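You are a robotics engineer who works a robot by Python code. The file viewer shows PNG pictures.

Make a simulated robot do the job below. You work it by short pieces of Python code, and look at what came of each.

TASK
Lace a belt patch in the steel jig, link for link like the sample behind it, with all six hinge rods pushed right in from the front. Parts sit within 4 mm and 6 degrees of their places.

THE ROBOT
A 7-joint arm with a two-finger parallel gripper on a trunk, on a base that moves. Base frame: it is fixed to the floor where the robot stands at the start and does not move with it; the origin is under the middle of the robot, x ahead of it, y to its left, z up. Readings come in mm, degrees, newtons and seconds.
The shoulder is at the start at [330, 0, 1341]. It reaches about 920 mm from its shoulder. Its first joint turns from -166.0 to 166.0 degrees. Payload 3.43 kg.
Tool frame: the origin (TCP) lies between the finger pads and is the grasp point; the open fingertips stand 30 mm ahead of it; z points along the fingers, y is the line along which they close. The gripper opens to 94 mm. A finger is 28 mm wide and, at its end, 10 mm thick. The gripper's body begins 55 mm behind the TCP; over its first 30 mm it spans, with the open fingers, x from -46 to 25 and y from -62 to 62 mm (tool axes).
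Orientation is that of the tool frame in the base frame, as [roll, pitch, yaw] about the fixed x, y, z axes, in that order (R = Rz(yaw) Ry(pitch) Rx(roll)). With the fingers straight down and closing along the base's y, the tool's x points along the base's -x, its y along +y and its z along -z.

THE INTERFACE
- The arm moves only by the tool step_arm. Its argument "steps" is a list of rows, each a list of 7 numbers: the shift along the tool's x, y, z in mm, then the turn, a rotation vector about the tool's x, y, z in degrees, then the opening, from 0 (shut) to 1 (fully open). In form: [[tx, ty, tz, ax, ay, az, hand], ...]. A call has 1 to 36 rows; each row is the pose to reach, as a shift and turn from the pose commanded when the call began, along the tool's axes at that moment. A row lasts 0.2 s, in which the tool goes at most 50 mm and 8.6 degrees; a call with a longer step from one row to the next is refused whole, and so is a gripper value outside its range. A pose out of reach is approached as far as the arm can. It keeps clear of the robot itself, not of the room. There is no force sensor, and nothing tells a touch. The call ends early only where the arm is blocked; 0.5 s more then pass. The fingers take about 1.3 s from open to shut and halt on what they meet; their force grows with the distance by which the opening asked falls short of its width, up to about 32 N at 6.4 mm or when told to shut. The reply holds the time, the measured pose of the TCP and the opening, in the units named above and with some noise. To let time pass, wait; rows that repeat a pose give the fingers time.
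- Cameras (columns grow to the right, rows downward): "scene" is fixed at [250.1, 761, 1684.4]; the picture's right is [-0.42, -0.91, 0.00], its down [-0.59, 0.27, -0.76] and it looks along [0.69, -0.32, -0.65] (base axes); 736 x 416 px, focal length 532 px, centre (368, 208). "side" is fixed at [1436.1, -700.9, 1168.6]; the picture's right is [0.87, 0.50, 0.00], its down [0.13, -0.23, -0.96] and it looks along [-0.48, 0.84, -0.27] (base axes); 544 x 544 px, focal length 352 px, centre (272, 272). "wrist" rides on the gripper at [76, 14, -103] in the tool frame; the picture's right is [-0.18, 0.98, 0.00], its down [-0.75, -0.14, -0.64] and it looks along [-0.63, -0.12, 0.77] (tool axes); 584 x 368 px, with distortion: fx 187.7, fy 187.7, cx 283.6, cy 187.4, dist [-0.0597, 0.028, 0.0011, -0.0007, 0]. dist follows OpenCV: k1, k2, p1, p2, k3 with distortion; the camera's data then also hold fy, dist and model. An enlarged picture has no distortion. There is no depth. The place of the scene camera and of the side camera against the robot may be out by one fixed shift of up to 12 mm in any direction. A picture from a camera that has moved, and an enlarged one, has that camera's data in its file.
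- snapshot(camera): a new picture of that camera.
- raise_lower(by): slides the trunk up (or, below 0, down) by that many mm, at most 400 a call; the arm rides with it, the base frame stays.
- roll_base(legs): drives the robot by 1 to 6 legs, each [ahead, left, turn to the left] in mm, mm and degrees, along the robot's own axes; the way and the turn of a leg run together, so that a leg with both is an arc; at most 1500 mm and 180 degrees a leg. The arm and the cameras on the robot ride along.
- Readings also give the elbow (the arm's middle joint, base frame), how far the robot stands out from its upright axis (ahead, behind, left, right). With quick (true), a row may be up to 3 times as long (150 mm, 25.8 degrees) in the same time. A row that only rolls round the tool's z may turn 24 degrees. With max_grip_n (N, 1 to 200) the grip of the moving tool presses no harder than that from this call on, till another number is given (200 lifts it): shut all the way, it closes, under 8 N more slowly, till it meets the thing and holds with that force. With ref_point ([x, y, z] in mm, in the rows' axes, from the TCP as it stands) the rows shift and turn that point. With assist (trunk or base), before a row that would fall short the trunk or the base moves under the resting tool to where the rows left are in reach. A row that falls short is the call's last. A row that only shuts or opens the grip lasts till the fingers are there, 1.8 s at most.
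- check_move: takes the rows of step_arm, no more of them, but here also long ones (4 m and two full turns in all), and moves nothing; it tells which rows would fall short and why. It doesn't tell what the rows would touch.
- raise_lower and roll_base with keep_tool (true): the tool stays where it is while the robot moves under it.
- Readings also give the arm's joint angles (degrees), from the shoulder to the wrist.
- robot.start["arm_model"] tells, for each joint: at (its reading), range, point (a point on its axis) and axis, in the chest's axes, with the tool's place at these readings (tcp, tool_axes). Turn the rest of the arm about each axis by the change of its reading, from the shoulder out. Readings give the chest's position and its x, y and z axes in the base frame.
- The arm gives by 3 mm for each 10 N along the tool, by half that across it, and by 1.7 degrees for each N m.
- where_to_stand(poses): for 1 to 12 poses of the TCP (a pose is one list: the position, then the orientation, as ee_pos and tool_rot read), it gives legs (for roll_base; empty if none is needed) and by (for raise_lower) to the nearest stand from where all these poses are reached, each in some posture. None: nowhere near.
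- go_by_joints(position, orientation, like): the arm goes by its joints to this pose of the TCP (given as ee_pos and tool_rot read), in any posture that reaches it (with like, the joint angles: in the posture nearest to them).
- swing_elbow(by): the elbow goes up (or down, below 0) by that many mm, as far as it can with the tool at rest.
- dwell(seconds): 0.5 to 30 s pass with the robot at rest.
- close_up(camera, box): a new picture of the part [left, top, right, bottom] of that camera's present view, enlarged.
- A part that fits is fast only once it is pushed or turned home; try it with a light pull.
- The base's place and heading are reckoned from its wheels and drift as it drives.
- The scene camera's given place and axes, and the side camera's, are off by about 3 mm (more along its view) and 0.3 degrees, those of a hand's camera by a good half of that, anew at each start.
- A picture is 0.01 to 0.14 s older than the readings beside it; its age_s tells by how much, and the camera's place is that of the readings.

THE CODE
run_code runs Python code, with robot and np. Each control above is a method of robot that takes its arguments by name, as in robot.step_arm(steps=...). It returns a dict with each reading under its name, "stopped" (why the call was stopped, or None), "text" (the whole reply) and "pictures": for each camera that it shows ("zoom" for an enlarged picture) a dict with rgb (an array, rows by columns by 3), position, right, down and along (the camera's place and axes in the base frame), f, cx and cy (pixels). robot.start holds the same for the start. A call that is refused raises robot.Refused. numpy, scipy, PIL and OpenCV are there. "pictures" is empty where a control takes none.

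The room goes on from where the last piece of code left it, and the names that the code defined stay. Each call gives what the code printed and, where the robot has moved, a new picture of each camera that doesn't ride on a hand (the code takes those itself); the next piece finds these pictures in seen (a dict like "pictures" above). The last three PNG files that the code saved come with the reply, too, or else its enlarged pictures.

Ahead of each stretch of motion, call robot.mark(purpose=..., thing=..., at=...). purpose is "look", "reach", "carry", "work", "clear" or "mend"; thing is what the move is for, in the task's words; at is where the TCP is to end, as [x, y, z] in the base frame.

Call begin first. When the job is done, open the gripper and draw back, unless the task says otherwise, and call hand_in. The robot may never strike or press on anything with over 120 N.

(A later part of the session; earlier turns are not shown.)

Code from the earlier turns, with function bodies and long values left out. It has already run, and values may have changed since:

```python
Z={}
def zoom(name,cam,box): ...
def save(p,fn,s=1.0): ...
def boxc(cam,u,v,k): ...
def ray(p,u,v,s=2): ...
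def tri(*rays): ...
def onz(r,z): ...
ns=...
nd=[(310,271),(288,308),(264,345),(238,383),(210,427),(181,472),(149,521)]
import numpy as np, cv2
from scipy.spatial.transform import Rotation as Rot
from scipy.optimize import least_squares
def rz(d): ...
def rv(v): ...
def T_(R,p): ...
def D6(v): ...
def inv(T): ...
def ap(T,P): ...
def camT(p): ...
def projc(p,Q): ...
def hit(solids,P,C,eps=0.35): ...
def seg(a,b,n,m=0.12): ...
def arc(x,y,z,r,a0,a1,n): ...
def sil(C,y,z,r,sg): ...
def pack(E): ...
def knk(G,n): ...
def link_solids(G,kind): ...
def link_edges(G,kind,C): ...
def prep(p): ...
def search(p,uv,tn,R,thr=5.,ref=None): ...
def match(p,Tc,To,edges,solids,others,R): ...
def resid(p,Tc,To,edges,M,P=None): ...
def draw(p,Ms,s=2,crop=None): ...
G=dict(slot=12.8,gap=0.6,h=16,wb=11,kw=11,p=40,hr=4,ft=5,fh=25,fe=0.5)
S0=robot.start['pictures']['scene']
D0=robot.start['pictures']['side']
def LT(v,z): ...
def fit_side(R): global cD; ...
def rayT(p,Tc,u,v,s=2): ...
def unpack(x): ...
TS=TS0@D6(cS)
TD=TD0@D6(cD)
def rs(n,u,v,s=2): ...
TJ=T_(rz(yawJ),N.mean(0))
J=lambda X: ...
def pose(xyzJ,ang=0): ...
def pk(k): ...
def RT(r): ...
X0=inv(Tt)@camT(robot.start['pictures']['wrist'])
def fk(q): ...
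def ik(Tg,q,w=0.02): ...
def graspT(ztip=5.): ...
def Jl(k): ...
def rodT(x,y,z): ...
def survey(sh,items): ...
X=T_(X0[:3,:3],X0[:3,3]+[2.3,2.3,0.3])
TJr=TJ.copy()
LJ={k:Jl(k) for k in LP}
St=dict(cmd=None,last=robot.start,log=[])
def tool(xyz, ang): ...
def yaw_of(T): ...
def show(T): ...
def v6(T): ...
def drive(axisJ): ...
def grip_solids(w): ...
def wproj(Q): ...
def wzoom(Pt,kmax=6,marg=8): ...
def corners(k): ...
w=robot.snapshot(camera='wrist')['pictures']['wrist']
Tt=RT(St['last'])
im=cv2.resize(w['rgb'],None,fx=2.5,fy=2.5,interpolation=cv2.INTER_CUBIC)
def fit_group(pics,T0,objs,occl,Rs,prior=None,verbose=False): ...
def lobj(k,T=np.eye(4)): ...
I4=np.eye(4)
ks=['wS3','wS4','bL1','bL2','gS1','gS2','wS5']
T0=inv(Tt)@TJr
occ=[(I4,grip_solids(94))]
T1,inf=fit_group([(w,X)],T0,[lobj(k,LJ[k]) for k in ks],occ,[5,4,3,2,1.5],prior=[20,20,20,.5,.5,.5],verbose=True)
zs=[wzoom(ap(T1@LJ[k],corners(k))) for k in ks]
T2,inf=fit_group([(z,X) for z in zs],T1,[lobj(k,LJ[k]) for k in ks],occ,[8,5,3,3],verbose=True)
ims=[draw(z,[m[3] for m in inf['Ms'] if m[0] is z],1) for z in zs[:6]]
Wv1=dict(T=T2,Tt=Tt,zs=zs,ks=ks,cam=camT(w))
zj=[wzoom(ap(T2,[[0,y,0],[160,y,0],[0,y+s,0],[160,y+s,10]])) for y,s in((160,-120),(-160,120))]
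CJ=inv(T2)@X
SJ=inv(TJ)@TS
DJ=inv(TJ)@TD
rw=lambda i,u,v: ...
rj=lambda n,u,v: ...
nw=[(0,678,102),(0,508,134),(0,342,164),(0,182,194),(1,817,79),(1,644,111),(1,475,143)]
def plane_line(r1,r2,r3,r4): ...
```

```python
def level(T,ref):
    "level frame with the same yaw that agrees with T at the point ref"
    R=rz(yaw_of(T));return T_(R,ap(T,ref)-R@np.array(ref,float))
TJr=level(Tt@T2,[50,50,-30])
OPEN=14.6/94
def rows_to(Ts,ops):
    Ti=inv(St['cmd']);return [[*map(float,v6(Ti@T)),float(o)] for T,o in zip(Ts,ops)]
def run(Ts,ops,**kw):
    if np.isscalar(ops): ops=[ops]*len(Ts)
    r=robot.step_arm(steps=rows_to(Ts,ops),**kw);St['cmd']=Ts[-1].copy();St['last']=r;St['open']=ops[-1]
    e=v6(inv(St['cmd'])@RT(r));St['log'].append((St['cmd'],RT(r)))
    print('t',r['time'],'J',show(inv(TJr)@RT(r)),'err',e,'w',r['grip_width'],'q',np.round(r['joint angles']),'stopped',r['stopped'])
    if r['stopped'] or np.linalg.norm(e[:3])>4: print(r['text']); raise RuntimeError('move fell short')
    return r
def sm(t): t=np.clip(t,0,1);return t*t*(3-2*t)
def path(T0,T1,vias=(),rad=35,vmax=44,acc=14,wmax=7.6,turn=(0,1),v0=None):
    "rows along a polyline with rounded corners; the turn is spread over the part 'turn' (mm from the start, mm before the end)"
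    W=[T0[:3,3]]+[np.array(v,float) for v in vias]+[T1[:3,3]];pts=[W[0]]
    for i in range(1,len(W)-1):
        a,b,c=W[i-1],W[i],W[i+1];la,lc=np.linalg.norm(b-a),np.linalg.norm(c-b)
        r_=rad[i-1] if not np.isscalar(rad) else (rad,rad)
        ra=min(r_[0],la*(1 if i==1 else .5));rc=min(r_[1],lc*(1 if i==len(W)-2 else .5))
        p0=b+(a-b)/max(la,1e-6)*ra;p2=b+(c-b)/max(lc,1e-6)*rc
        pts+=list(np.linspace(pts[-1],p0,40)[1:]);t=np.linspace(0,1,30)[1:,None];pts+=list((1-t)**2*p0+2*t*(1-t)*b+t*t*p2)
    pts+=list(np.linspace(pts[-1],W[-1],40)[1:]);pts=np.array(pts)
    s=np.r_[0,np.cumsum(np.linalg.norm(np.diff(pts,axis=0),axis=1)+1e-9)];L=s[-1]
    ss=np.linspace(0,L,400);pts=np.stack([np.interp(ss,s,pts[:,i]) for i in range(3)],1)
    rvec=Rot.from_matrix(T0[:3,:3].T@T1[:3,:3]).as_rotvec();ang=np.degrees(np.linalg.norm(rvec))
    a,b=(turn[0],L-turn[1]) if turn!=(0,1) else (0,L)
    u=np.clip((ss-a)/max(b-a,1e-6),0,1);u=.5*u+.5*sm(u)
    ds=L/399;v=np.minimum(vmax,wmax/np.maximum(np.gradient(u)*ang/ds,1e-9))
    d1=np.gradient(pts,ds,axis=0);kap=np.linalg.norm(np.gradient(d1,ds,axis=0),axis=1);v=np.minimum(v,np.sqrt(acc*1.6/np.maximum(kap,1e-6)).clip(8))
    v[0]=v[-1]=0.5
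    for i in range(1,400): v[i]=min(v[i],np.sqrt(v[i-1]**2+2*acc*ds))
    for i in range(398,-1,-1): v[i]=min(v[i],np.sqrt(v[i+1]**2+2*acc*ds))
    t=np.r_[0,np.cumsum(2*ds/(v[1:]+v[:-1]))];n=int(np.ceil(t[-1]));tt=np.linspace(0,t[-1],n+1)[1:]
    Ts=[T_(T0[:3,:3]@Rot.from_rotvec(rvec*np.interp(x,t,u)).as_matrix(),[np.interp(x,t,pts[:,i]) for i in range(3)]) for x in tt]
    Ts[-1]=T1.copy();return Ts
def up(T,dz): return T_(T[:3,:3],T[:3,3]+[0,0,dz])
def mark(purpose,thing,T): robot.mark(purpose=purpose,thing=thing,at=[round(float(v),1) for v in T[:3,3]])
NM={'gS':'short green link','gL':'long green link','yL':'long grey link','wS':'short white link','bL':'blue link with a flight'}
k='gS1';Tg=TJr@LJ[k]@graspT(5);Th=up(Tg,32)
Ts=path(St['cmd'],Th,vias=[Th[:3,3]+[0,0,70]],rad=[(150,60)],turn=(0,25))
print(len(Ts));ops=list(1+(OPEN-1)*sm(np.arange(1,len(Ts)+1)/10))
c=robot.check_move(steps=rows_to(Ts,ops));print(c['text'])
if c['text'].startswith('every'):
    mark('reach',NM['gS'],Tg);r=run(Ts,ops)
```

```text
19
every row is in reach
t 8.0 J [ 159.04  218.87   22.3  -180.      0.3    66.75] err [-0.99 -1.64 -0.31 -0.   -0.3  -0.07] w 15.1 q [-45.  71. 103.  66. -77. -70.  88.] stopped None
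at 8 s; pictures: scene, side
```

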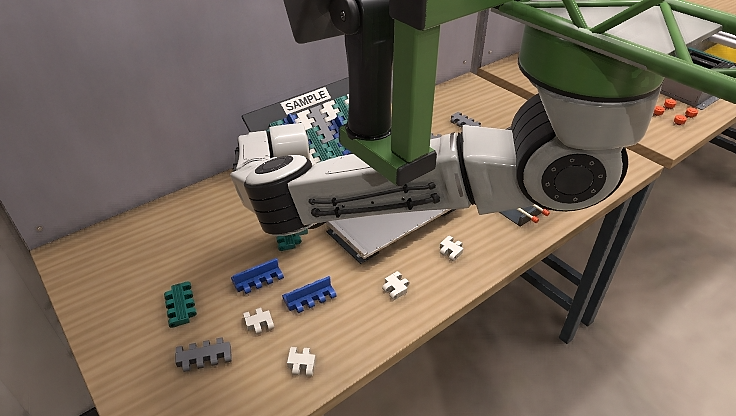

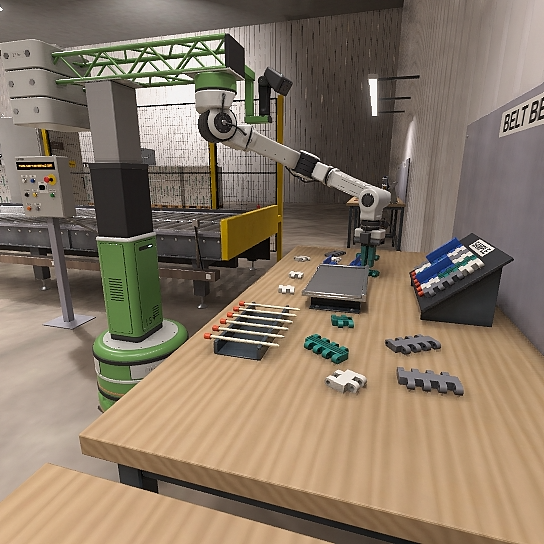

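```python
def Tnow():
    "tool pose from the hand camera's reported pose"
    w=robot.snapshot(camera='wrist')['pictures']['wrist'];return w,camT(w)@inv(Xg)
Xg=T_(X0[:3,:3],[76,14,-103.])
def see_link(k,Tguess,occl=(),prior=None,Rs0=(5,3,2),Rs=(8,5,3,2.5),w=None):
    "pose of link k in the tool frame"
    occ=[(I4,grip_solids(St['last']['grip_width']))]+list(occl)
    if w is None: w=robot.snapshot(camera='wrist')['pictures']['wrist']
    T=Tguess
    if Rs0: T,_=fit_group([(w,X)],T,[lobj(k)],occ,Rs0,prior=[5,5,2,.3,.3,2])
    cs=corners(k)
    if k[1]=='L':
        zs=[wzoom(ap(T,cs*[.55,1,1]+[s*23,0,0])) for s in(-1,1)]
    else: zs=[wzoom(ap(T,cs))]
    T,inf=fit_group([(z,X) for z in zs],T,[lobj(k)],occ,Rs,prior=prior)
    inf['zs']=zs;return T,inf
def overlay(inf,s=1.5): return np.hstack([draw(z,[m[3] for m in inf['Ms'] if m[0] is z],s) for z in inf['zs']])
w,Tc_=Tnow();print('cam-derived vs cmd',v6(inv(St['cmd'])@Tc_),'reading vs cmd',v6(inv(St['cmd'])@RT(St['last'])))
Tl,inf=see_link(k,inv(RT(St['last']))@TJr@LJ[k],w=w);print(inf['n'],inf['nv'],inf['e'])
print('grasp pose from here',v6(Tl@graspT(5)))
save(overlay(inf,2),'a.png');save(w,'b.png',2)
zf=wzoom(np.array([[14,20,30],[14,-20,30],[-14,20,30],[-14,-20,0]]));save(zf,'c.png',2)
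Hist=[dict(k=k,Tl=Tl,inf=inf,cmd=St['cmd'],rd=RT(St['last']),cam=Tc_)]
```

```text
cam-derived vs cmd [-1.75 -0.66  1.04  0.08 -0.32 -0.13] reading vs cmd [-0.99 -1.64 -0.31 -0.   -0.3  -0.07]
198 199 0.14
grasp pose from here [ 2.97  0.91 32.12  0.22 -0.14  0.11]
at 8 s; pictures: a.png, b.png, c.png
```

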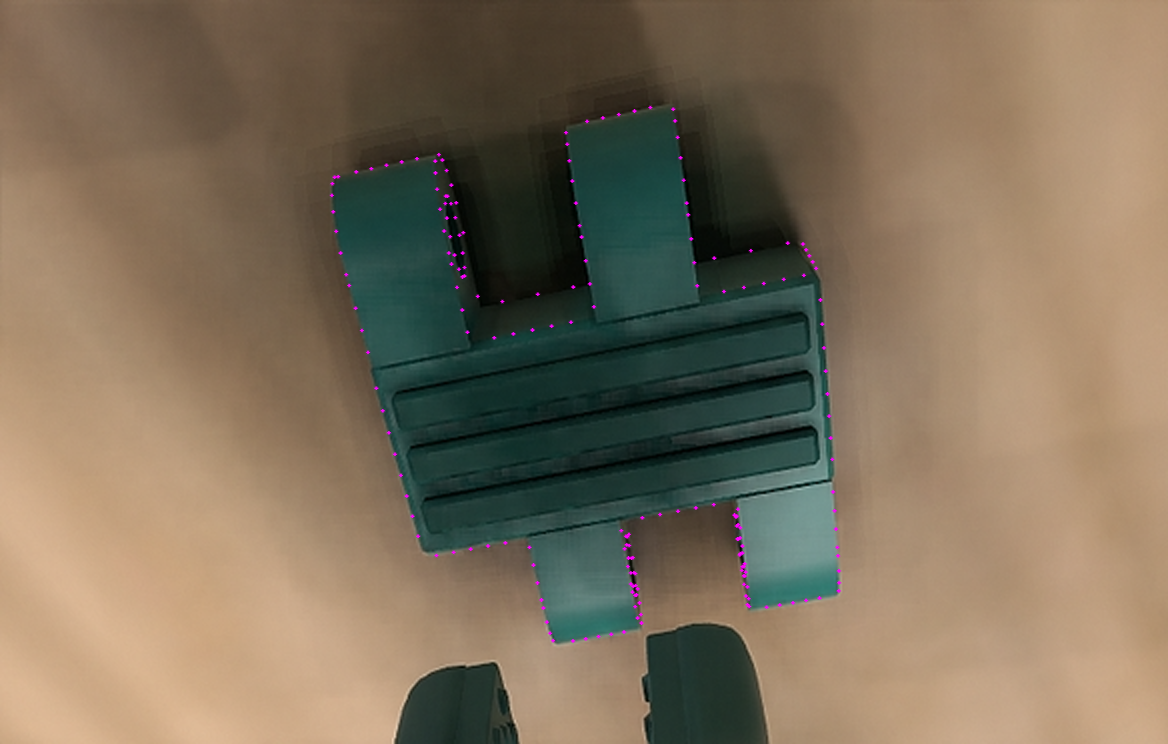

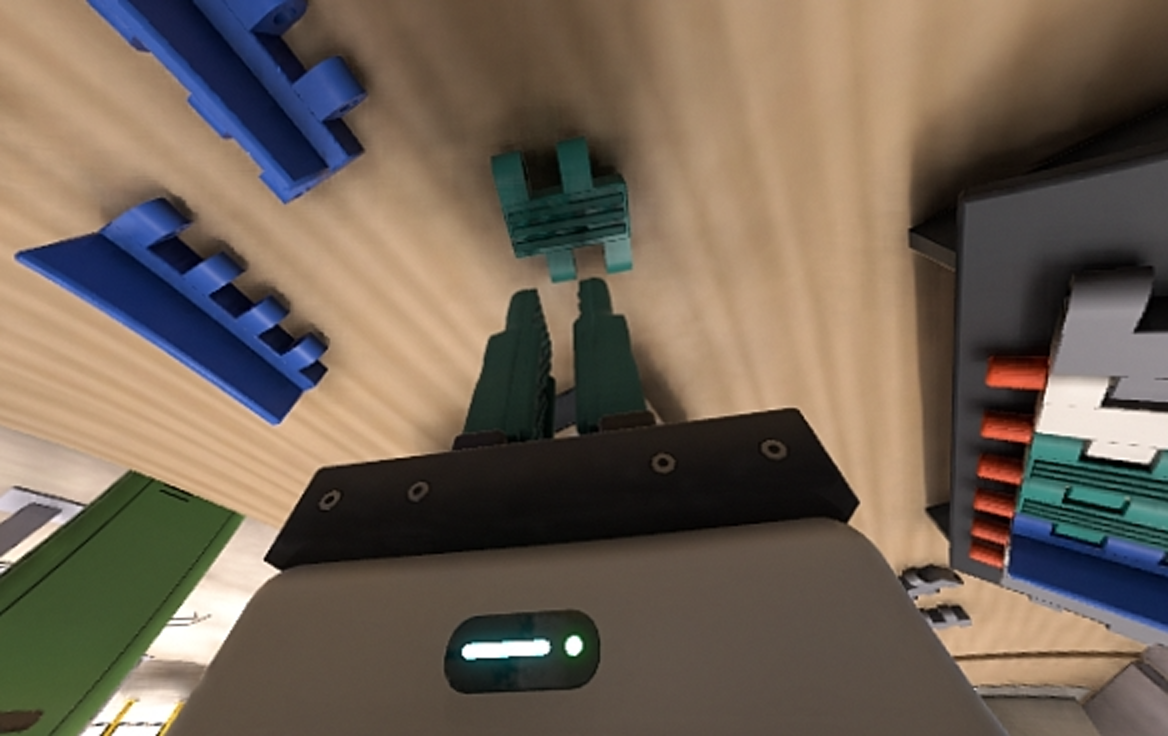

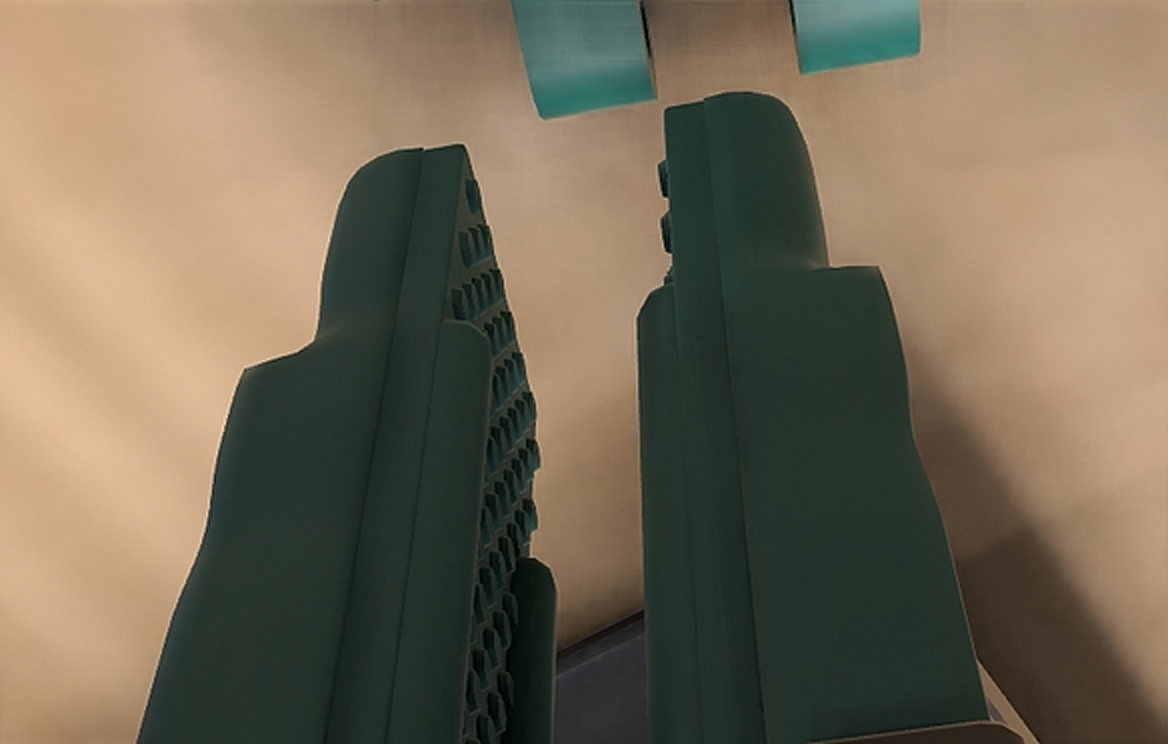

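```python
for nm,uv,xx in(('inL',(464,144),14),('inR',(665,108),14),('dotR',(658,180),11.5),('outL',(340,210),10),('outL',(322,290),10),('outR',(812,160),10),('outR',(827,255),10),('outL',(322,290),7),('outR',(827,255),7),('ribL',(489,345),12),('ribR',(637,318),12)):
    o,d=rayT(zf,X,*uv);print(nm,o+d*(xx-o[0])/d[0])
# link shape from this close picture
z=inf['zs'][0];M=match(z,X,Tl,lambda C:link_edges(G,k,C),link_solids(G,k),[(I4,grip_solids(15))],3)
gk2=['slot','gap','h','wb','kw']
def f(v):
    g=dict(G);g.update(zip(gk2,v[6:]));return np.r_[resid(z,X,Tl@D6(v[:6]),lambda C:link_edges(g,k,C),M),v[3:5]/.3,(v[8]-15.8)/.3]
s=least_squares(f,np.r_[np.zeros(6),[G[a] for a in gk2]],loss='cauchy',f_scale=.6);print(s.x)
```

```text
inL [14.   -8.13 29.93]
inR [14.    8.44 30.15]
dotR [11.5   7.29 23.12]
outL [ 10.   -19.74  30.02]
outL [ 10.   -19.66  17.33]
outR [10.   19.38 24.99]
outR [10.   19.19 10.46]
outL [  7.   -21.24  22.62]
outR [ 7.   19.34 15.45]
ribL [12.   -5.04  2.44]
ribR [12.    5.47  2.88]
[-0.04 -0.3  -1.08 -0.37 -0.03 -0.   12.55  0.95 15.78 11.04 11.13]
at 8 s; pictures: none, as the robot has not moved
```

```python
G.update(slot=12.5,gap=1.0,h=15.8,wb=11.05,kw=11.1,hr=4.0)
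def flat(T): return tool(T[:3,3],yaw_of(T))
def descend(T1,straight=17,acc=5,vmax=14):
    d=St['cmd'][2,3]-T1[2,3]
    if d<straight+2: return path(St['cmd'],T1,acc=acc,vmax=vmax)
    return path(St['cmd'],T1,vias=[T1[:3,3]+[0,0,straight+2]],rad=[(5,2)],acc=acc,vmax=vmax,turn=(0,straight))
FORCE=25
def grasp(Tl,ztip=5.,dx=0.):
    T1=flat(St['cmd']@Tl@T_(np.eye(3),[dx,0,0])@graspT(ztip));Ts=descend(T1)
    return run(Ts+[T1],[St['open']]*len(Ts)+[0.],max_grip_n=FORCE)
XC=78.5
def slot(row,pos,k):
    x=XC+({'b':25,'f':-25} if k[1]=='L' else {'b':50,'f':-50})[pos]
    return T_(np.eye(3),[x,120-40*(row-1),0])
Tl,inf=see_link(k,Tl,Rs0=None);print(v6(Tl@graspT(5)))
r=grasp(Tl,5,-0.6)
Th_,inf=see_link(k,inv(graspT(5)),Rs0=(3,2));print('in hand',v6(graspT(5)@Th_),inf['n'],inf['nv'],inf['e'])
save(overlay(inf,2),'a.png')
```

```text
[ 2.89  0.9  32.76  0.25 -0.3   0.09]
t 10.5 J [162.11 222.13  -9.5  180.     0.2   66.15] err [ 0.33 -0.41 -1.26  0.   -0.2   0.44] w 10.1 q [-43.  68. 103.  61. -76. -68.  91.] stopped None
in hand [ 0.37 -0.2  -0.58  1.45 -0.61  0.16] 134 148 0.22
at 11 s; pictures: scene, side, a.png
```

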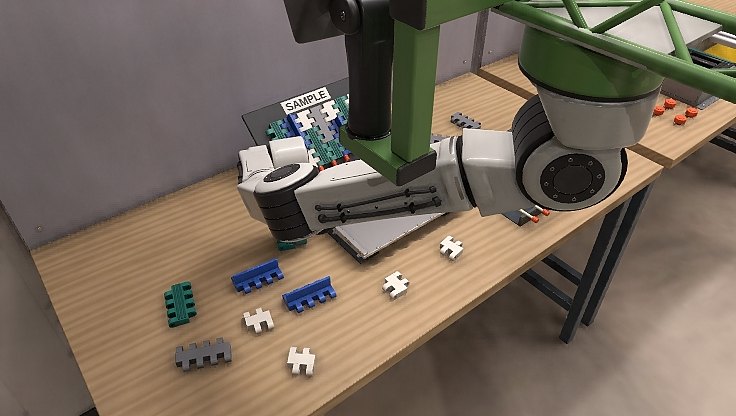

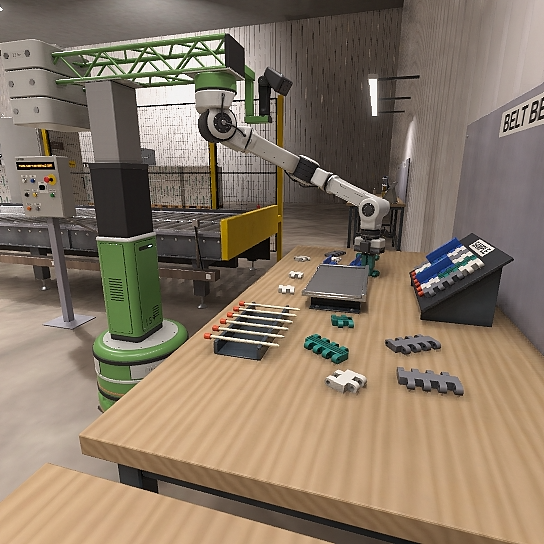

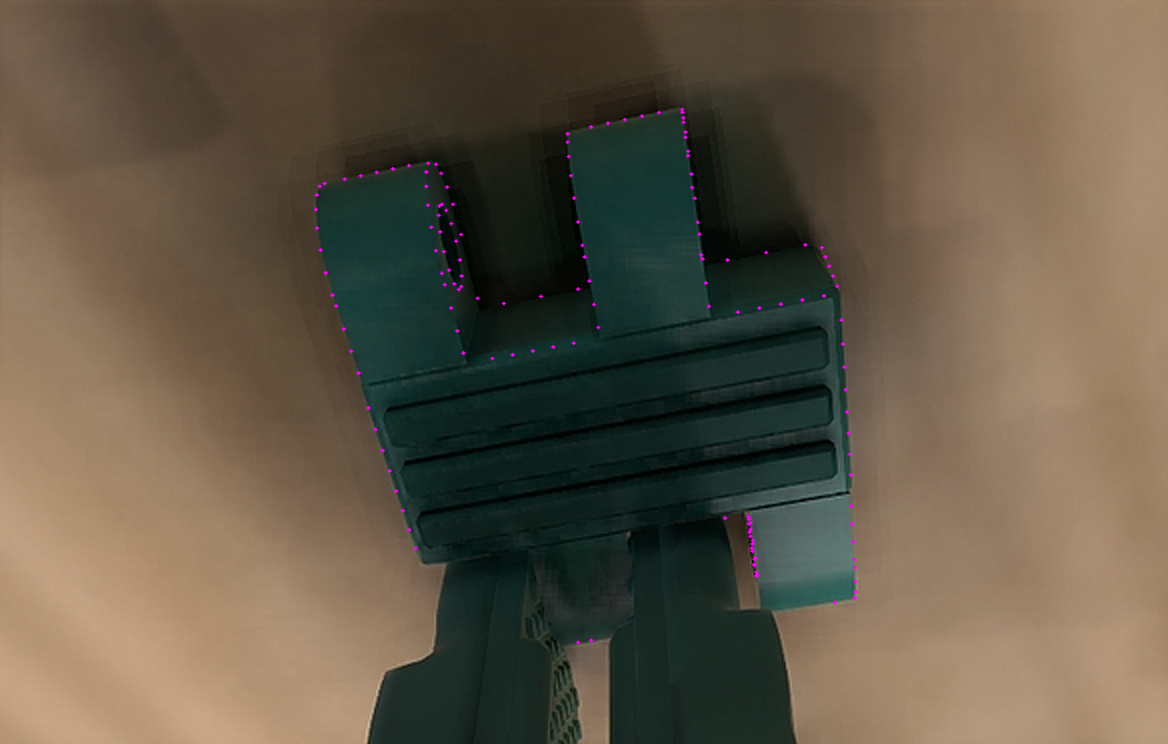

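```python
def zJ(z): return TJr[2,3]+z
def carry(k,row,pos,Th,hov=23.,cruise=58.):
    Tp=flat(TJr@slot(row,pos,k)@inv(Th));T1=up(Tp,hov);T0=St['cmd'];zc=Tp[2,3]+cruise
    Ts=path(T0,T1,vias=[[*T0[:2,3],zc],[*T1[:2,3],zc]],rad=[(45,60),(40,max(cruise-hov-4,2))],turn=(35,10))
    c=robot.check_move(steps=rows_to(Ts,[0]*len(Ts)))
    if not c['text'].startswith('every'): print(c['text']);raise RuntimeError('reach')
    mark('carry',NM[k[:2]],Tp);return run(Ts,0.)
r=carry(k,1,'b',inv(graspT(5)),hov=16,cruise=36)
w=robot.snapshot(camera='wrist')['pictures']['wrist'];save(w,'a.png',2)
Th_,inf=see_link(k,inv(graspT(5)),Rs0=None,prior=[3,3,2,.3,.3,2]);print('in hand',v6(graspT(5)@Th_),inf['n'],inf['nv'],inf['e'])
TJt=inv(St['cmd'])@TJr
zb=wzoom(ap(TJt,[[170,165,0],[170,95,0],[130,165,0],[130,95,0]]));save(zb,'b.png',2)
zn=wzoom(ap(TJt,[[-5,160,0],[-5,70,0],[30,160,0],[30,70,0]]));save(zn,'c.png',2)
```

```text
t 12.9 J [ 121.18   92.99   53.   -179.7     0.2    90.05] err [-0.31 -1.07 -2.    0.3  -0.2  -0.05] w 10.1 q [-37.  72. 102.  79. -74. -75.  44.] stopped None
in hand [ 0.09 -0.5  -0.83  0.11  0.19  0.05] 131 143 0.14
at 13 s; pictures: scene, side, a.png, b.png, c.png
```

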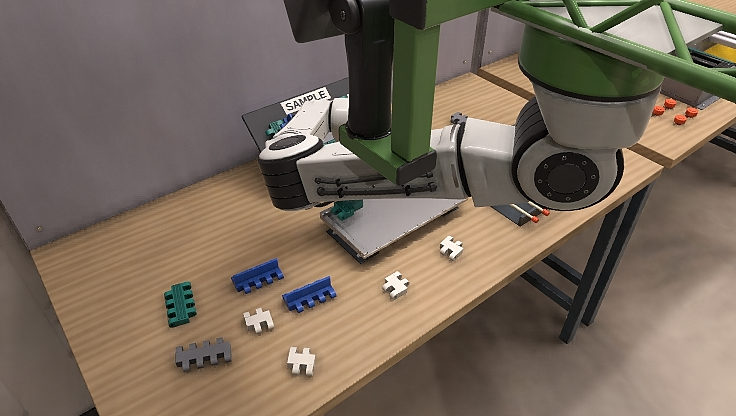

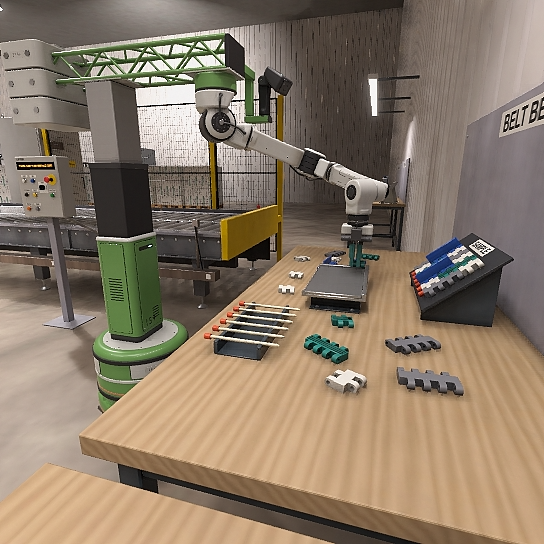

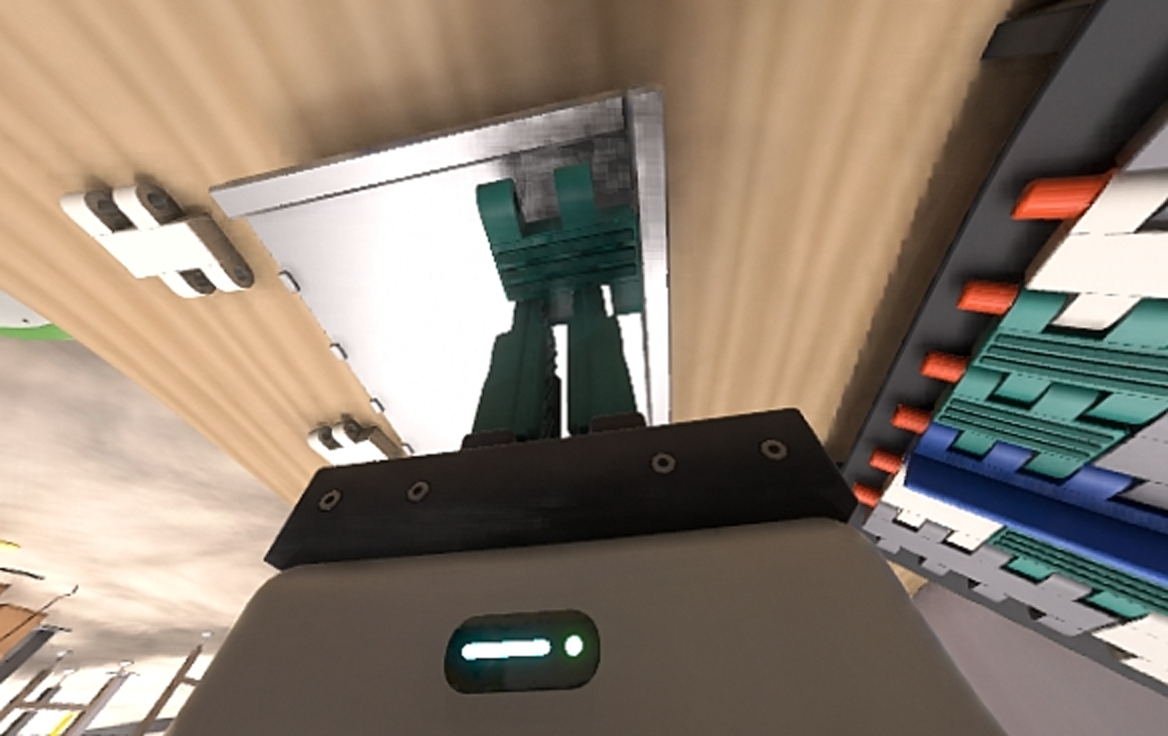

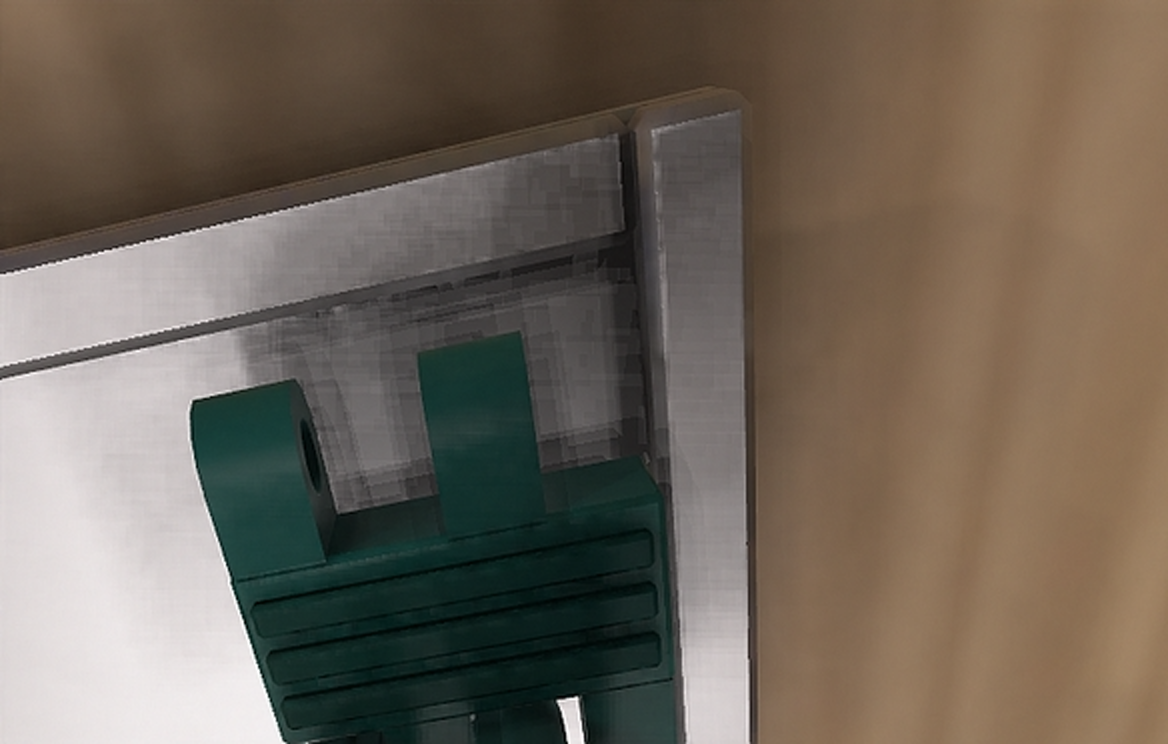

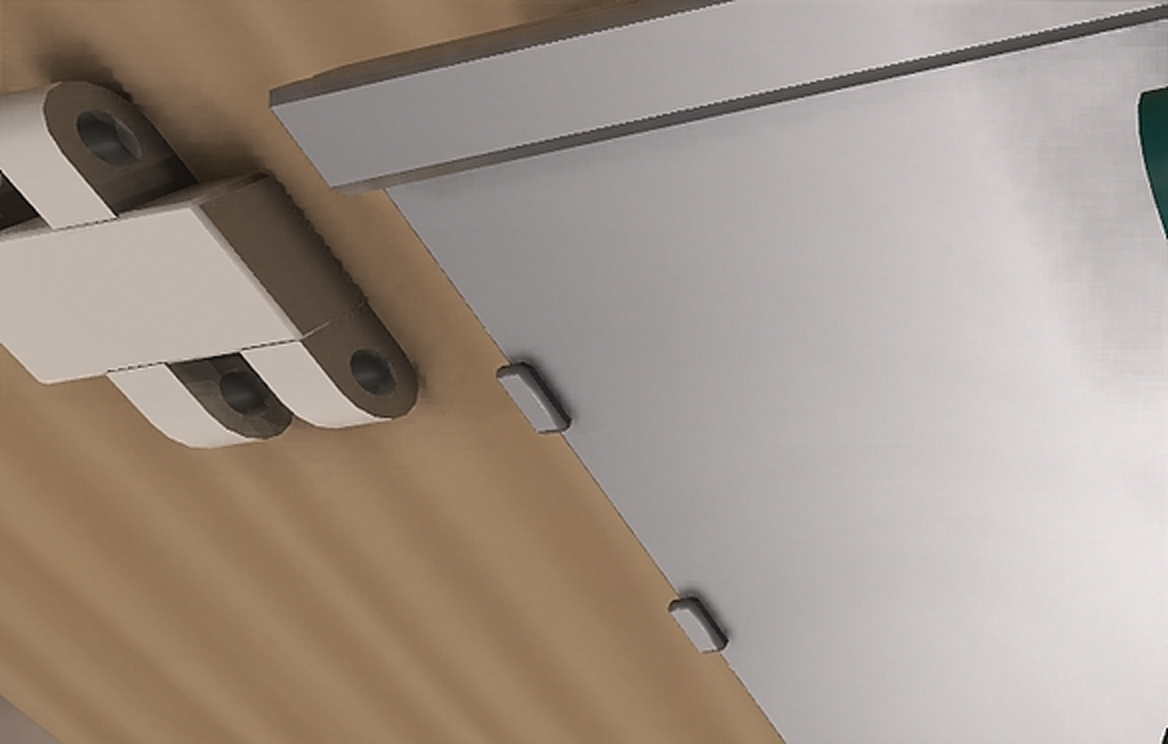

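```python
def fzoom(cam,PJ,kmax=6):
    p0,Tc=(S0,SJ) if cam=='scene' else (D0,DJ)
    uv=projc(p0,ap(inv(Tc),PJ));lo=uv.min(0)-4;hi=uv.max(0)+4;c=(lo+hi)/2;H,W=p0['rgb'].shape[:2]
    kk=min(kmax,W/(hi[0]-lo[0]),H/(hi[1]-lo[1]))
    return robot.close_up(camera=cam,box=[float(v) for v in boxc(cam,c[0],c[1],kk)])['pictures']['zoom']
TtJ=inv(TJr)@St['cmd'];Tl0=TtJ@Th_
zs_,zd_=fzoom('scene',ap(Tl0,corners(k))),fzoom('side',ap(Tl0,corners(k)))
Tl1,i1=fit_group([(zs_,SJ),(zd_,DJ)],Tl0,[lobj(k)],[(TtJ,grip_solids(10))],[6,4,3,2,2],verbose=False,prior=[5,5,5,2,2,2])
print('held by cmd',show(Tl0),'fixed cams',show(Tl1),i1['n'],i1['e'])
ks=['wS3','wS4'];occ=[(I4,grip_solids(10)),(Th_,link_solids(G,k))]
jig_sol=[('b',(-2,-160,-8),(165,160,0))]
zw=[wzoom(ap(TJt@LJ[j],corners(j))) for j in ks]
TJ3,i3=fit_group([(z,X) for z in zw],TJt,[lobj(j,LJ[j]) for j in ks],occ+[(TJt,jig_sol)],[12,8,5,3,3],prior=[3,3,3,.3,.3,.3])
print('held by wrist+whites',show(inv(TJ3)@Th_),i3['n'],i3['e'])
save(np.hstack([draw(zs_,[i1['Ms'][0][3]],1.5)[:620,300:800],draw(zd_,[i1['Ms'][1][3]],1.5)[100:720]]),'a.png')
Cw=Tl1@inv(Th_)@X;Cw2=inv(TJ3)@X
for Cc in(Cw,Cw2):
  print('--')
  for nm,z,uv,h in(('back wall top inner',zb,(653,130),12),('back wall top inner',zb,(685,740),12),('bw top outer',zb,(742,110),12),('bw top outer',zb,(750,740),12),('left top outer',zb,(0,272),7),('left top outer',zb,(620,134),7),('left top inner',zb,(0,367),7),('left top inner',zb,(625,232),7),('left top front o',zn,(272,108),7),('left top front i',zn,(332,187),7),('left inner sil',zn,(1168,18),6),('nub1 floor',zn,(530,362),0),('nub1 floor',zn,(571,426),0),('nub2 floor',zn,(697,597),0),('nub2 floor',zn,(728,644),0),('front edge',zn,(440,268),0),('front edge',zn,(780,738),0)):
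    print(nm,onz(rayT(z,Cc,*uv),h))
```

```text
held by cmd [128.59 119.5   15.17   0.11   0.19   0.05] fixed cams [127.48 118.03  16.48   1.7    0.33  -0.26] 213 0.19
held by wrist+whites [127.7  117.31  16.98   0.08   0.37  -0.1 ] 370 0.3
--
back wall top inner [156.24 159.36  12.  ]
back wall top inner [155.23  87.59  12.  ]
bw top outer [165.48 159.27  12.  ]
bw top outer [164.52  85.84  12.  ]
left top outer [ 80.95 160.33   7.  ]
left top outer [153.33 159.48   7.  ]
left top inner [ 76.52 151.1    7.  ]
left top inner [153.02 150.46   7.  ]
left top front o [ -0.84 160.46   7.  ]
left top front i [ -0.57 151.6    7.  ]
left inner sil [103.67 149.56   6.  ]
nub1 floor [  2.48 125.85   0.  ]
nub1 floor [  2.02 116.28   0.  ]
nub2 floor [ 3.18 86.45  0.  ]
nub2 floor [ 2.96 77.21  0.  ]
front edge [ -0.76 139.49   0.  ]
front edge [ 0.76 57.27  0.  ]
--
back wall top inner [156.24 158.63  12.  ]
back wall top inner [155.7   86.07  12.  ]
bw top outer [165.43 158.57  12.  ]
bw top outer [165.1  84.3  12. ]
left top outer [ 81.28 159.23   7.  ]
left top outer [153.34 158.6    7.  ]
left top inner [ 76.79 150.     7.  ]
left top inner [153.09 149.59   7.  ]
left top front o [ -0.2  159.11   7.  ]
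left top front i [ -0.14 150.25   7.  ]
left inner sil [103.87 148.51   6.  ]
nub1 floor [  2.32 124.17   0.  ]
nub1 floor [  1.65 114.48   0.  ]
nub2 floor [ 2.16 84.08  0.  ]
nub2 floor [ 1.73 74.59  0.  ]
front edge [ -0.62 137.9    0.  ]
front edge [-0.94 53.99  0.  ]
at 13 s; pictures: a.png
```

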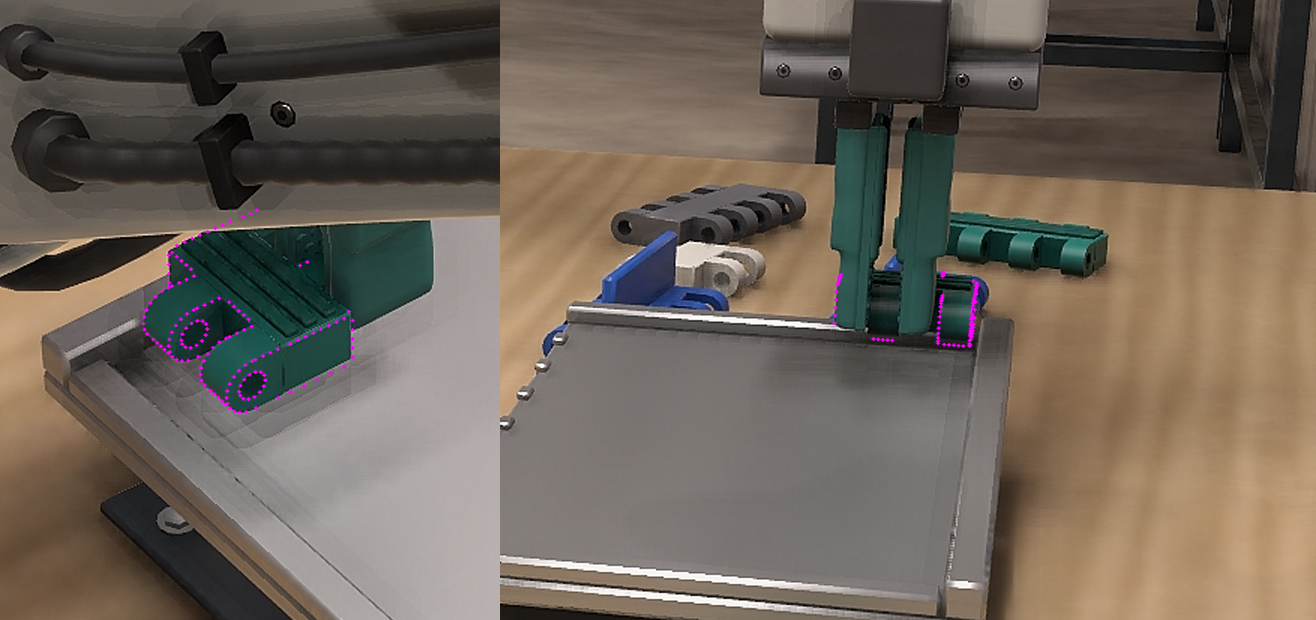

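```python
JG=dict(xf=-2.,xi=155.2,xo=166.,yi=149.5,yo=160.,hs=7.,hb=12.,bev=.9,xn=2.,hn=2.6,y0=0.,z0=0.,yaw=0.)
def jig_solids(g=None):
    g=g or JG
    S=[('b',(g['xf'],-g['yo'],-8),(g['xo'],g['yo'],0)),('b',(g['xi']+.5,-g['yo']+.5,-1),(g['xo']-.5,g['yo']-.5,g['hb']-.3))]
    for s in(1,-1):
        ys=sorted([s*(g['yi']+.5),s*(g['yo']-.5)]);S.append(('b',(g['xf']+.5,ys[0],-1),(g['xi'],ys[1],g['hs']-.3)))
    return S
def jig_edges(C,g=None):
    g=g or JG;b=g['bev'];E=[]
    for s in(1,-1):
        for y in(g['yi']+b,g['yo']-b): E.append((seg((g['xf']+b,s*y,g['hs']),(g['xi']-b,s*y,g['hs']),40,.03),1))
        for x in(g['xf']+b,g['xi']-b): E.append((seg((x,s*(g['yi']+b),g['hs']),(x,s*(g['yo']-b),g['hs']),5),1))
        E.append((seg((g['xi']+b,s*(g['yo']-b),g['hb']),(g['xo']-b,s*(g['yo']-b),g['hb']),5),1))
    for x in(g['xi']+b,g['xo']-b): E.append((seg((x,-g['yo'],g['hb']),(x,g['yo'],g['hb']),80,.01),1))
    for i in range(7):
        y=120-40*i
        E.append((seg((g['xf']+b,y+7,0),(g['xf']+b,y+33 if i else y+28,0),6),.5 if C[0]>0 else 0))
        for e in(1,-1): E.append((seg((g['xf']+.5,y+e*4.7,g['hn']-.5),(g['xn']-.5,y+e*4.7,g['hn']-.5),3),.7))
        E.append((seg((g['xn'],y-4,0),(g['xn'],y+4,0),3),.4 if C[0]>20 else 0))
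    P,Tn,W=pack(E);return P@rz(g['yaw']).T+[0,g['y0'],g['z0']],Tn,W
jk=['xf','xi','xo','yi','yo','hs','hb','bev','xn','y0','z0','yaw']
TJt2=TJ3.copy()
viewsF=[(Z['s_j1'],SJ,[]),(Z['s_j2'],SJ,[]),(Z['d_j'],DJ,[])]+[(z,CJ,[(inv(T2),grip_solids(94))]) for z in zj]
zb2=wzoom(ap(TJ3,[[170,60,0],[170,120,0],[140,60,0]]))
for R in(4,3,2,2):
    Cn=inv(TJt2)@X;oc=[(inv(TJt2),grip_solids(10)),(inv(TJt2)@Th_,link_solids(G,k))]
    MF=[match(p,Tc,I4,jig_edges,jig_solids(),o,min(R,2.5)) for p,Tc,o in viewsF]
    MN=[match(p,Cn,I4,jig_edges,jig_solids(),oc,R*1.3) for p in(zb,zn)]
    ML=[match(p,Cn,LJ[j],lambda C:link_edges(G,j,C),link_solids(G,j),oc+[(I4,jig_solids())],3) for p,j in zip(zw,ks)]
    x0=np.array([JG[a] for a in jk])
    def f(v):
        g=dict(JG);g.update(zip(jk,v[6:]));ed=lambda C:jig_edges(C,g);Cc=inv(TJt2@D6(v[:6]))@X
        return np.concatenate([resid(p,Tc,I4,ed,M) for (p,Tc,o),M in zip(viewsF,MF)]+[resid(p,Cc,I4,ed,M)*.7 for p,M in zip((zb,zn),MN)]+[resid(p,Cc,LJ[j],lambda C:link_edges(G,j,C),M) for p,j,M in zip(zw,ks,ML)]+[(v[6:]-x0)*1.])
    s=least_squares(f,np.r_[np.zeros(6),x0],loss='cauchy',f_scale=.7);JG.update(zip(jk,s.x[6:]));TJt2=TJt2@D6(s.x[:6])
    print({a:round(float(JG[a]),2) for a in jk},np.median(np.abs(s.fun)),show(inv(TJt2)@Th_))
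save(np.vstack([draw(p,[M],1.5) for p,M in zip((zb,zn),MN)]),'a.png');save(draw(Z['s_j2'],[MF[1]],2),'b.png');save(draw(zj[1],[MF[4]],2),'c.png')
```

```text
{'xf': -1.62, 'xi': 154.99, 'xo': 165.33, 'yi': 149.75, 'yo': 159.91, 'hs': 6.85, 'hb': 11.86, 'bev': 0.59, 'xn': 2.15, 'y0': 0.14, 'z0': -0.16, 'yaw': -0.03} 0.2212868846286255 [127.32 117.92  16.92  -0.04   0.31   0.05]
{'xf': -1.66, 'xi': 154.97, 'xo': 165.32, 'yi': 149.74, 'yo': 159.92, 'hs': 6.97, 'hb': 11.99, 'bev': 0.58, 'xn': 2.1, 'y0': 0.15, 'z0': -0.29, 'yaw': -0.04} 0.22002285862978074 [127.31 117.94  16.91  -0.05   0.31   0.06]
{'xf': -1.53, 'xi': 154.99, 'xo': 165.31, 'yi': 149.76, 'yo': 159.91, 'hs': 7.07, 'hb': 12.09, 'bev': 0.57, 'xn': 1.9, 'y0': 0.16, 'z0': -0.39, 'yaw': -0.04} 0.20921446464837484 [127.35 117.93  16.77  -0.05   0.35   0.05]
{'xf': -1.52, 'xi': 154.99, 'xo': 165.31, 'yi': 149.76, 'yo': 159.9, 'hs': 7.07, 'hb': 12.09, 'bev': 0.57, 'xn': 1.91, 'y0': 0.16, 'z0': -0.39, 'yaw': -0.03} 0.20971040774240574 [127.38 117.91  16.6   -0.04   0.39   0.05]
at 13 s; pictures: a.png, b.png, c.png
```

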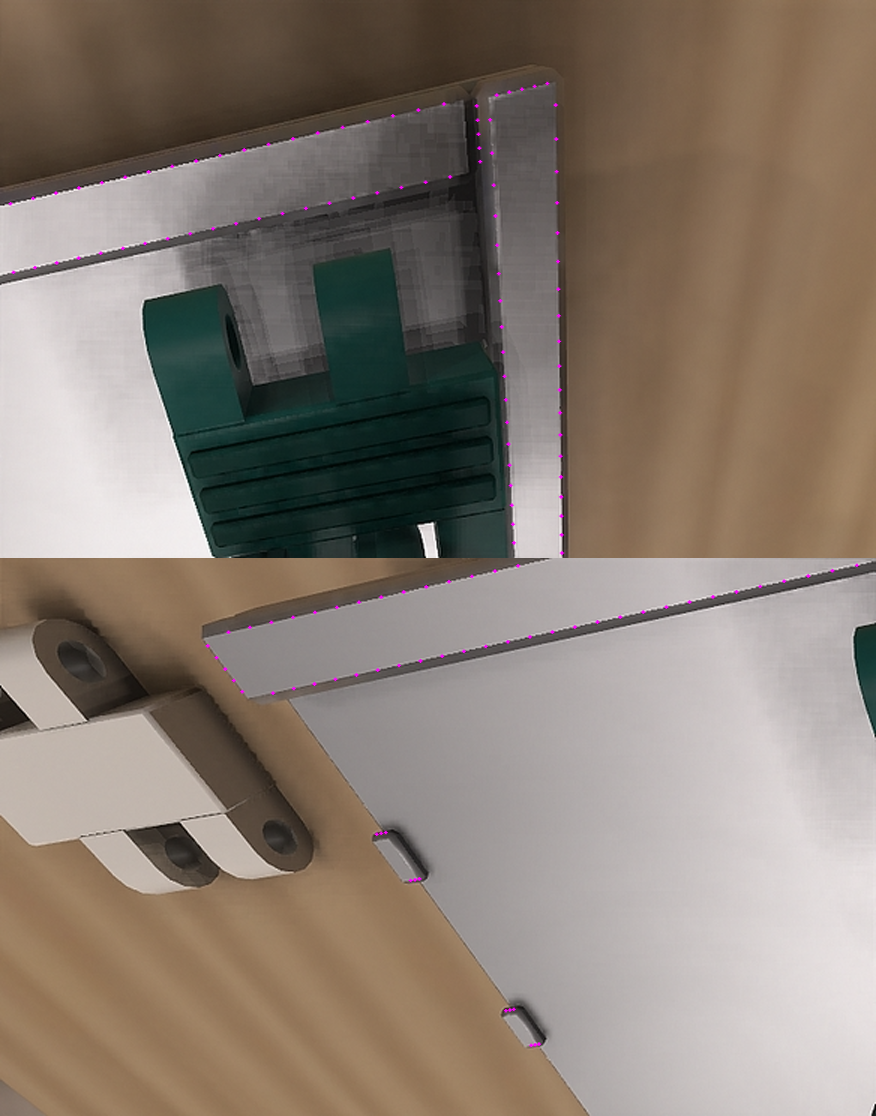

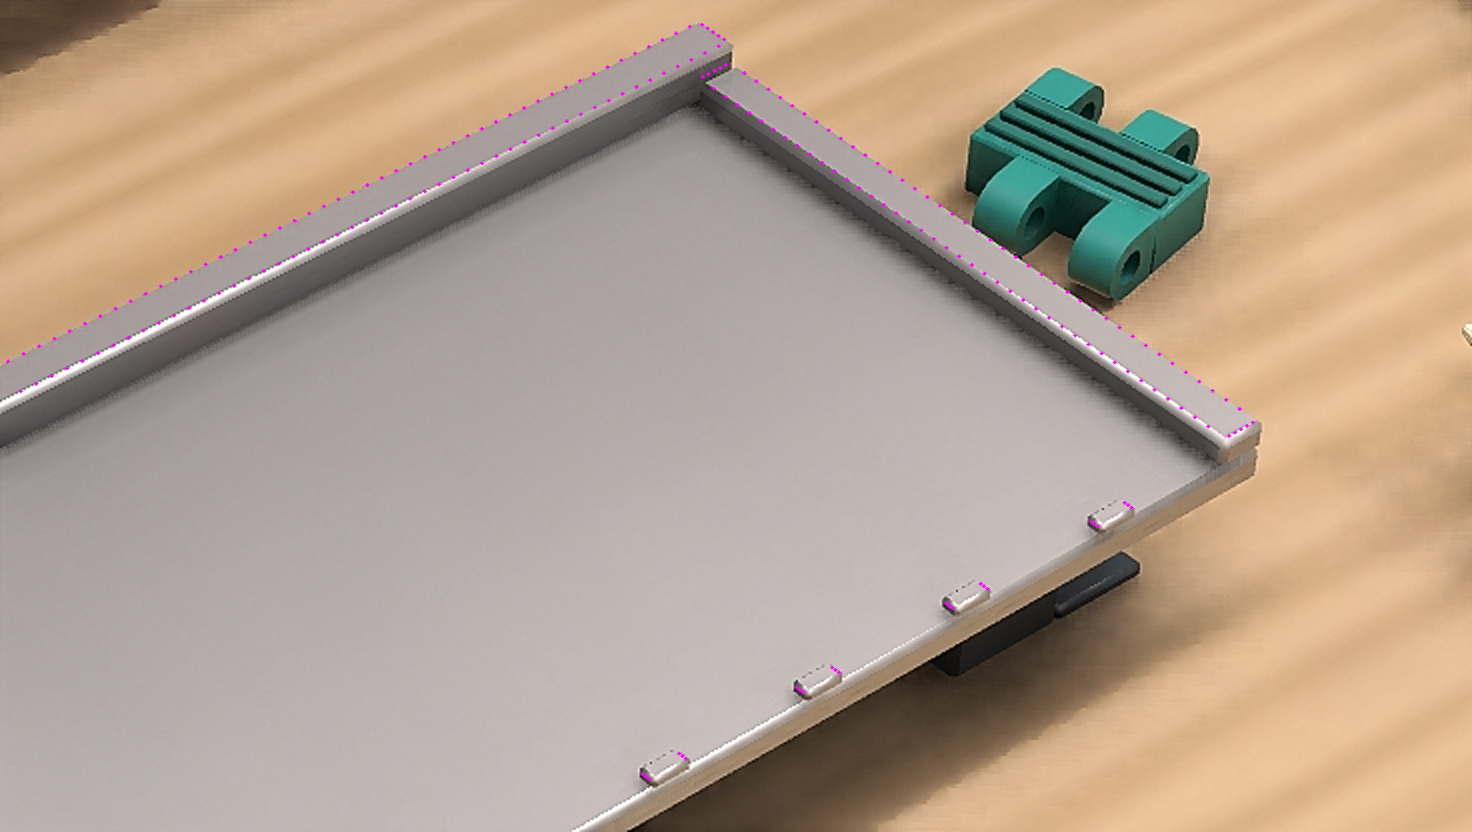

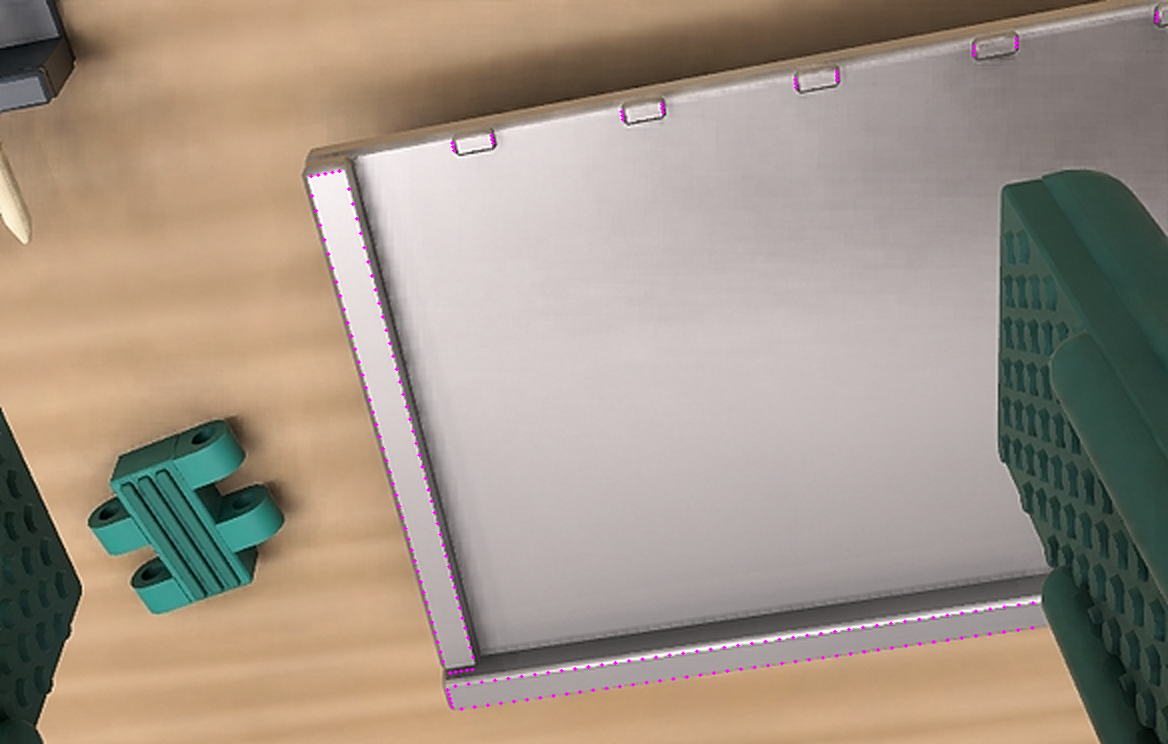

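```python
XC=78.3;Y0=0.1;ZF=-0.2;OPEN=13.4/94
def slot(row,pos,k):
    x=XC+({'b':25.15,'f':-25.15} if k[1]=='L' else {'b':50.15,'f':-50.15})[pos]
    return T_(np.eye(3),[x,Y0+120-40*(row-1),ZF])
def place_target(TJt,Th,goal):
    "commanded pose that puts the held link (Th, in the tool) at goal (in J); TJt = jig in the tool frame"
    cur=inv(TJt)@Th;dy=yaw_of(goal)-yaw_of(cur);Tt=inv(TJt)
    M=T_(I4[:3,:3],goal[:3,3])@T_(rz(dy),[0,0,0])@T_(I4[:3,:3],-cur[:3,3]);Tn=M@Tt
    A=rz(yaw_of(St['cmd'])-yaw_of(Tt))
    return T_(rz(dy)@St['cmd'][:3,:3],St['cmd'][:3,3]+A@(Tn[:3,3]-Tt[:3,3]))
def lower(T1,straight):
    Ts=descend(T1,straight=straight,acc=4,vmax=9);return run(Ts,0.)
def release(): return run([St['cmd']],[OPEN])
TJr=level(St['cmd']@TJt2,inv(TJt2)[:3,3])
T1=place_target(TJt2,Th_,slot(1,'b',k));print(v6(inv(St['cmd'])@T1))
mark('carry',NM['gS'],T1);r=lower(T1,11)
def fixed_fit(k,T0,occl,cams=('scene','side'),prior=[3,3,.3,.3,.3,2]):
    zs=[(fzoom(c,ap(T0,corners(k))),SJ if c=='scene' else DJ) for c in cams]
    T,i=fit_group(zs,T0,[lobj(k)],occl+[(I4,jig_solids())],[5,3,2,2],prior=prior);i['zs']=[z for z,_ in zs];return T,i
TtJ=inv(TJr)@St['cmd']
Tf,i1=fixed_fit(k,slot(1,'b',k),[(TtJ,grip_solids(10))],prior=[3,3,3,3,3,2]);print('fixed',show(Tf),i1['n'],i1['e'])
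Th2,inf=see_link(k,Th_,Rs0=None,prior=[3,3,2,3,3,2]);print('in hand',v6(graspT(5)@Th2),inf['n'],inf['e'])
save(draw(i1['zs'][0],[i1['Ms'][0][3]],2),'a.png');save(overlay(inf,2),'b.png')
```

```text
[ 2.19  1.05 16.8   0.    0.    0.05]
t 13.9 J [ 122.07   94.09   37.72 -179.7     0.2    89.75] err [ 0.09 -0.14 -2.    0.3  -0.2   0.2 ] w 10.1 q [-37.  70. 102.  77. -73. -74.  46.] stopped None
fixed [128.75 121.14  -0.66   1.66   0.01  -0.2 ] 197 0.34
in hand [ 0.12 -0.4  -0.74  0.73  0.14 -0.03] 133 0.14
at 14 s; pictures: scene, side, a.png, b.png
```

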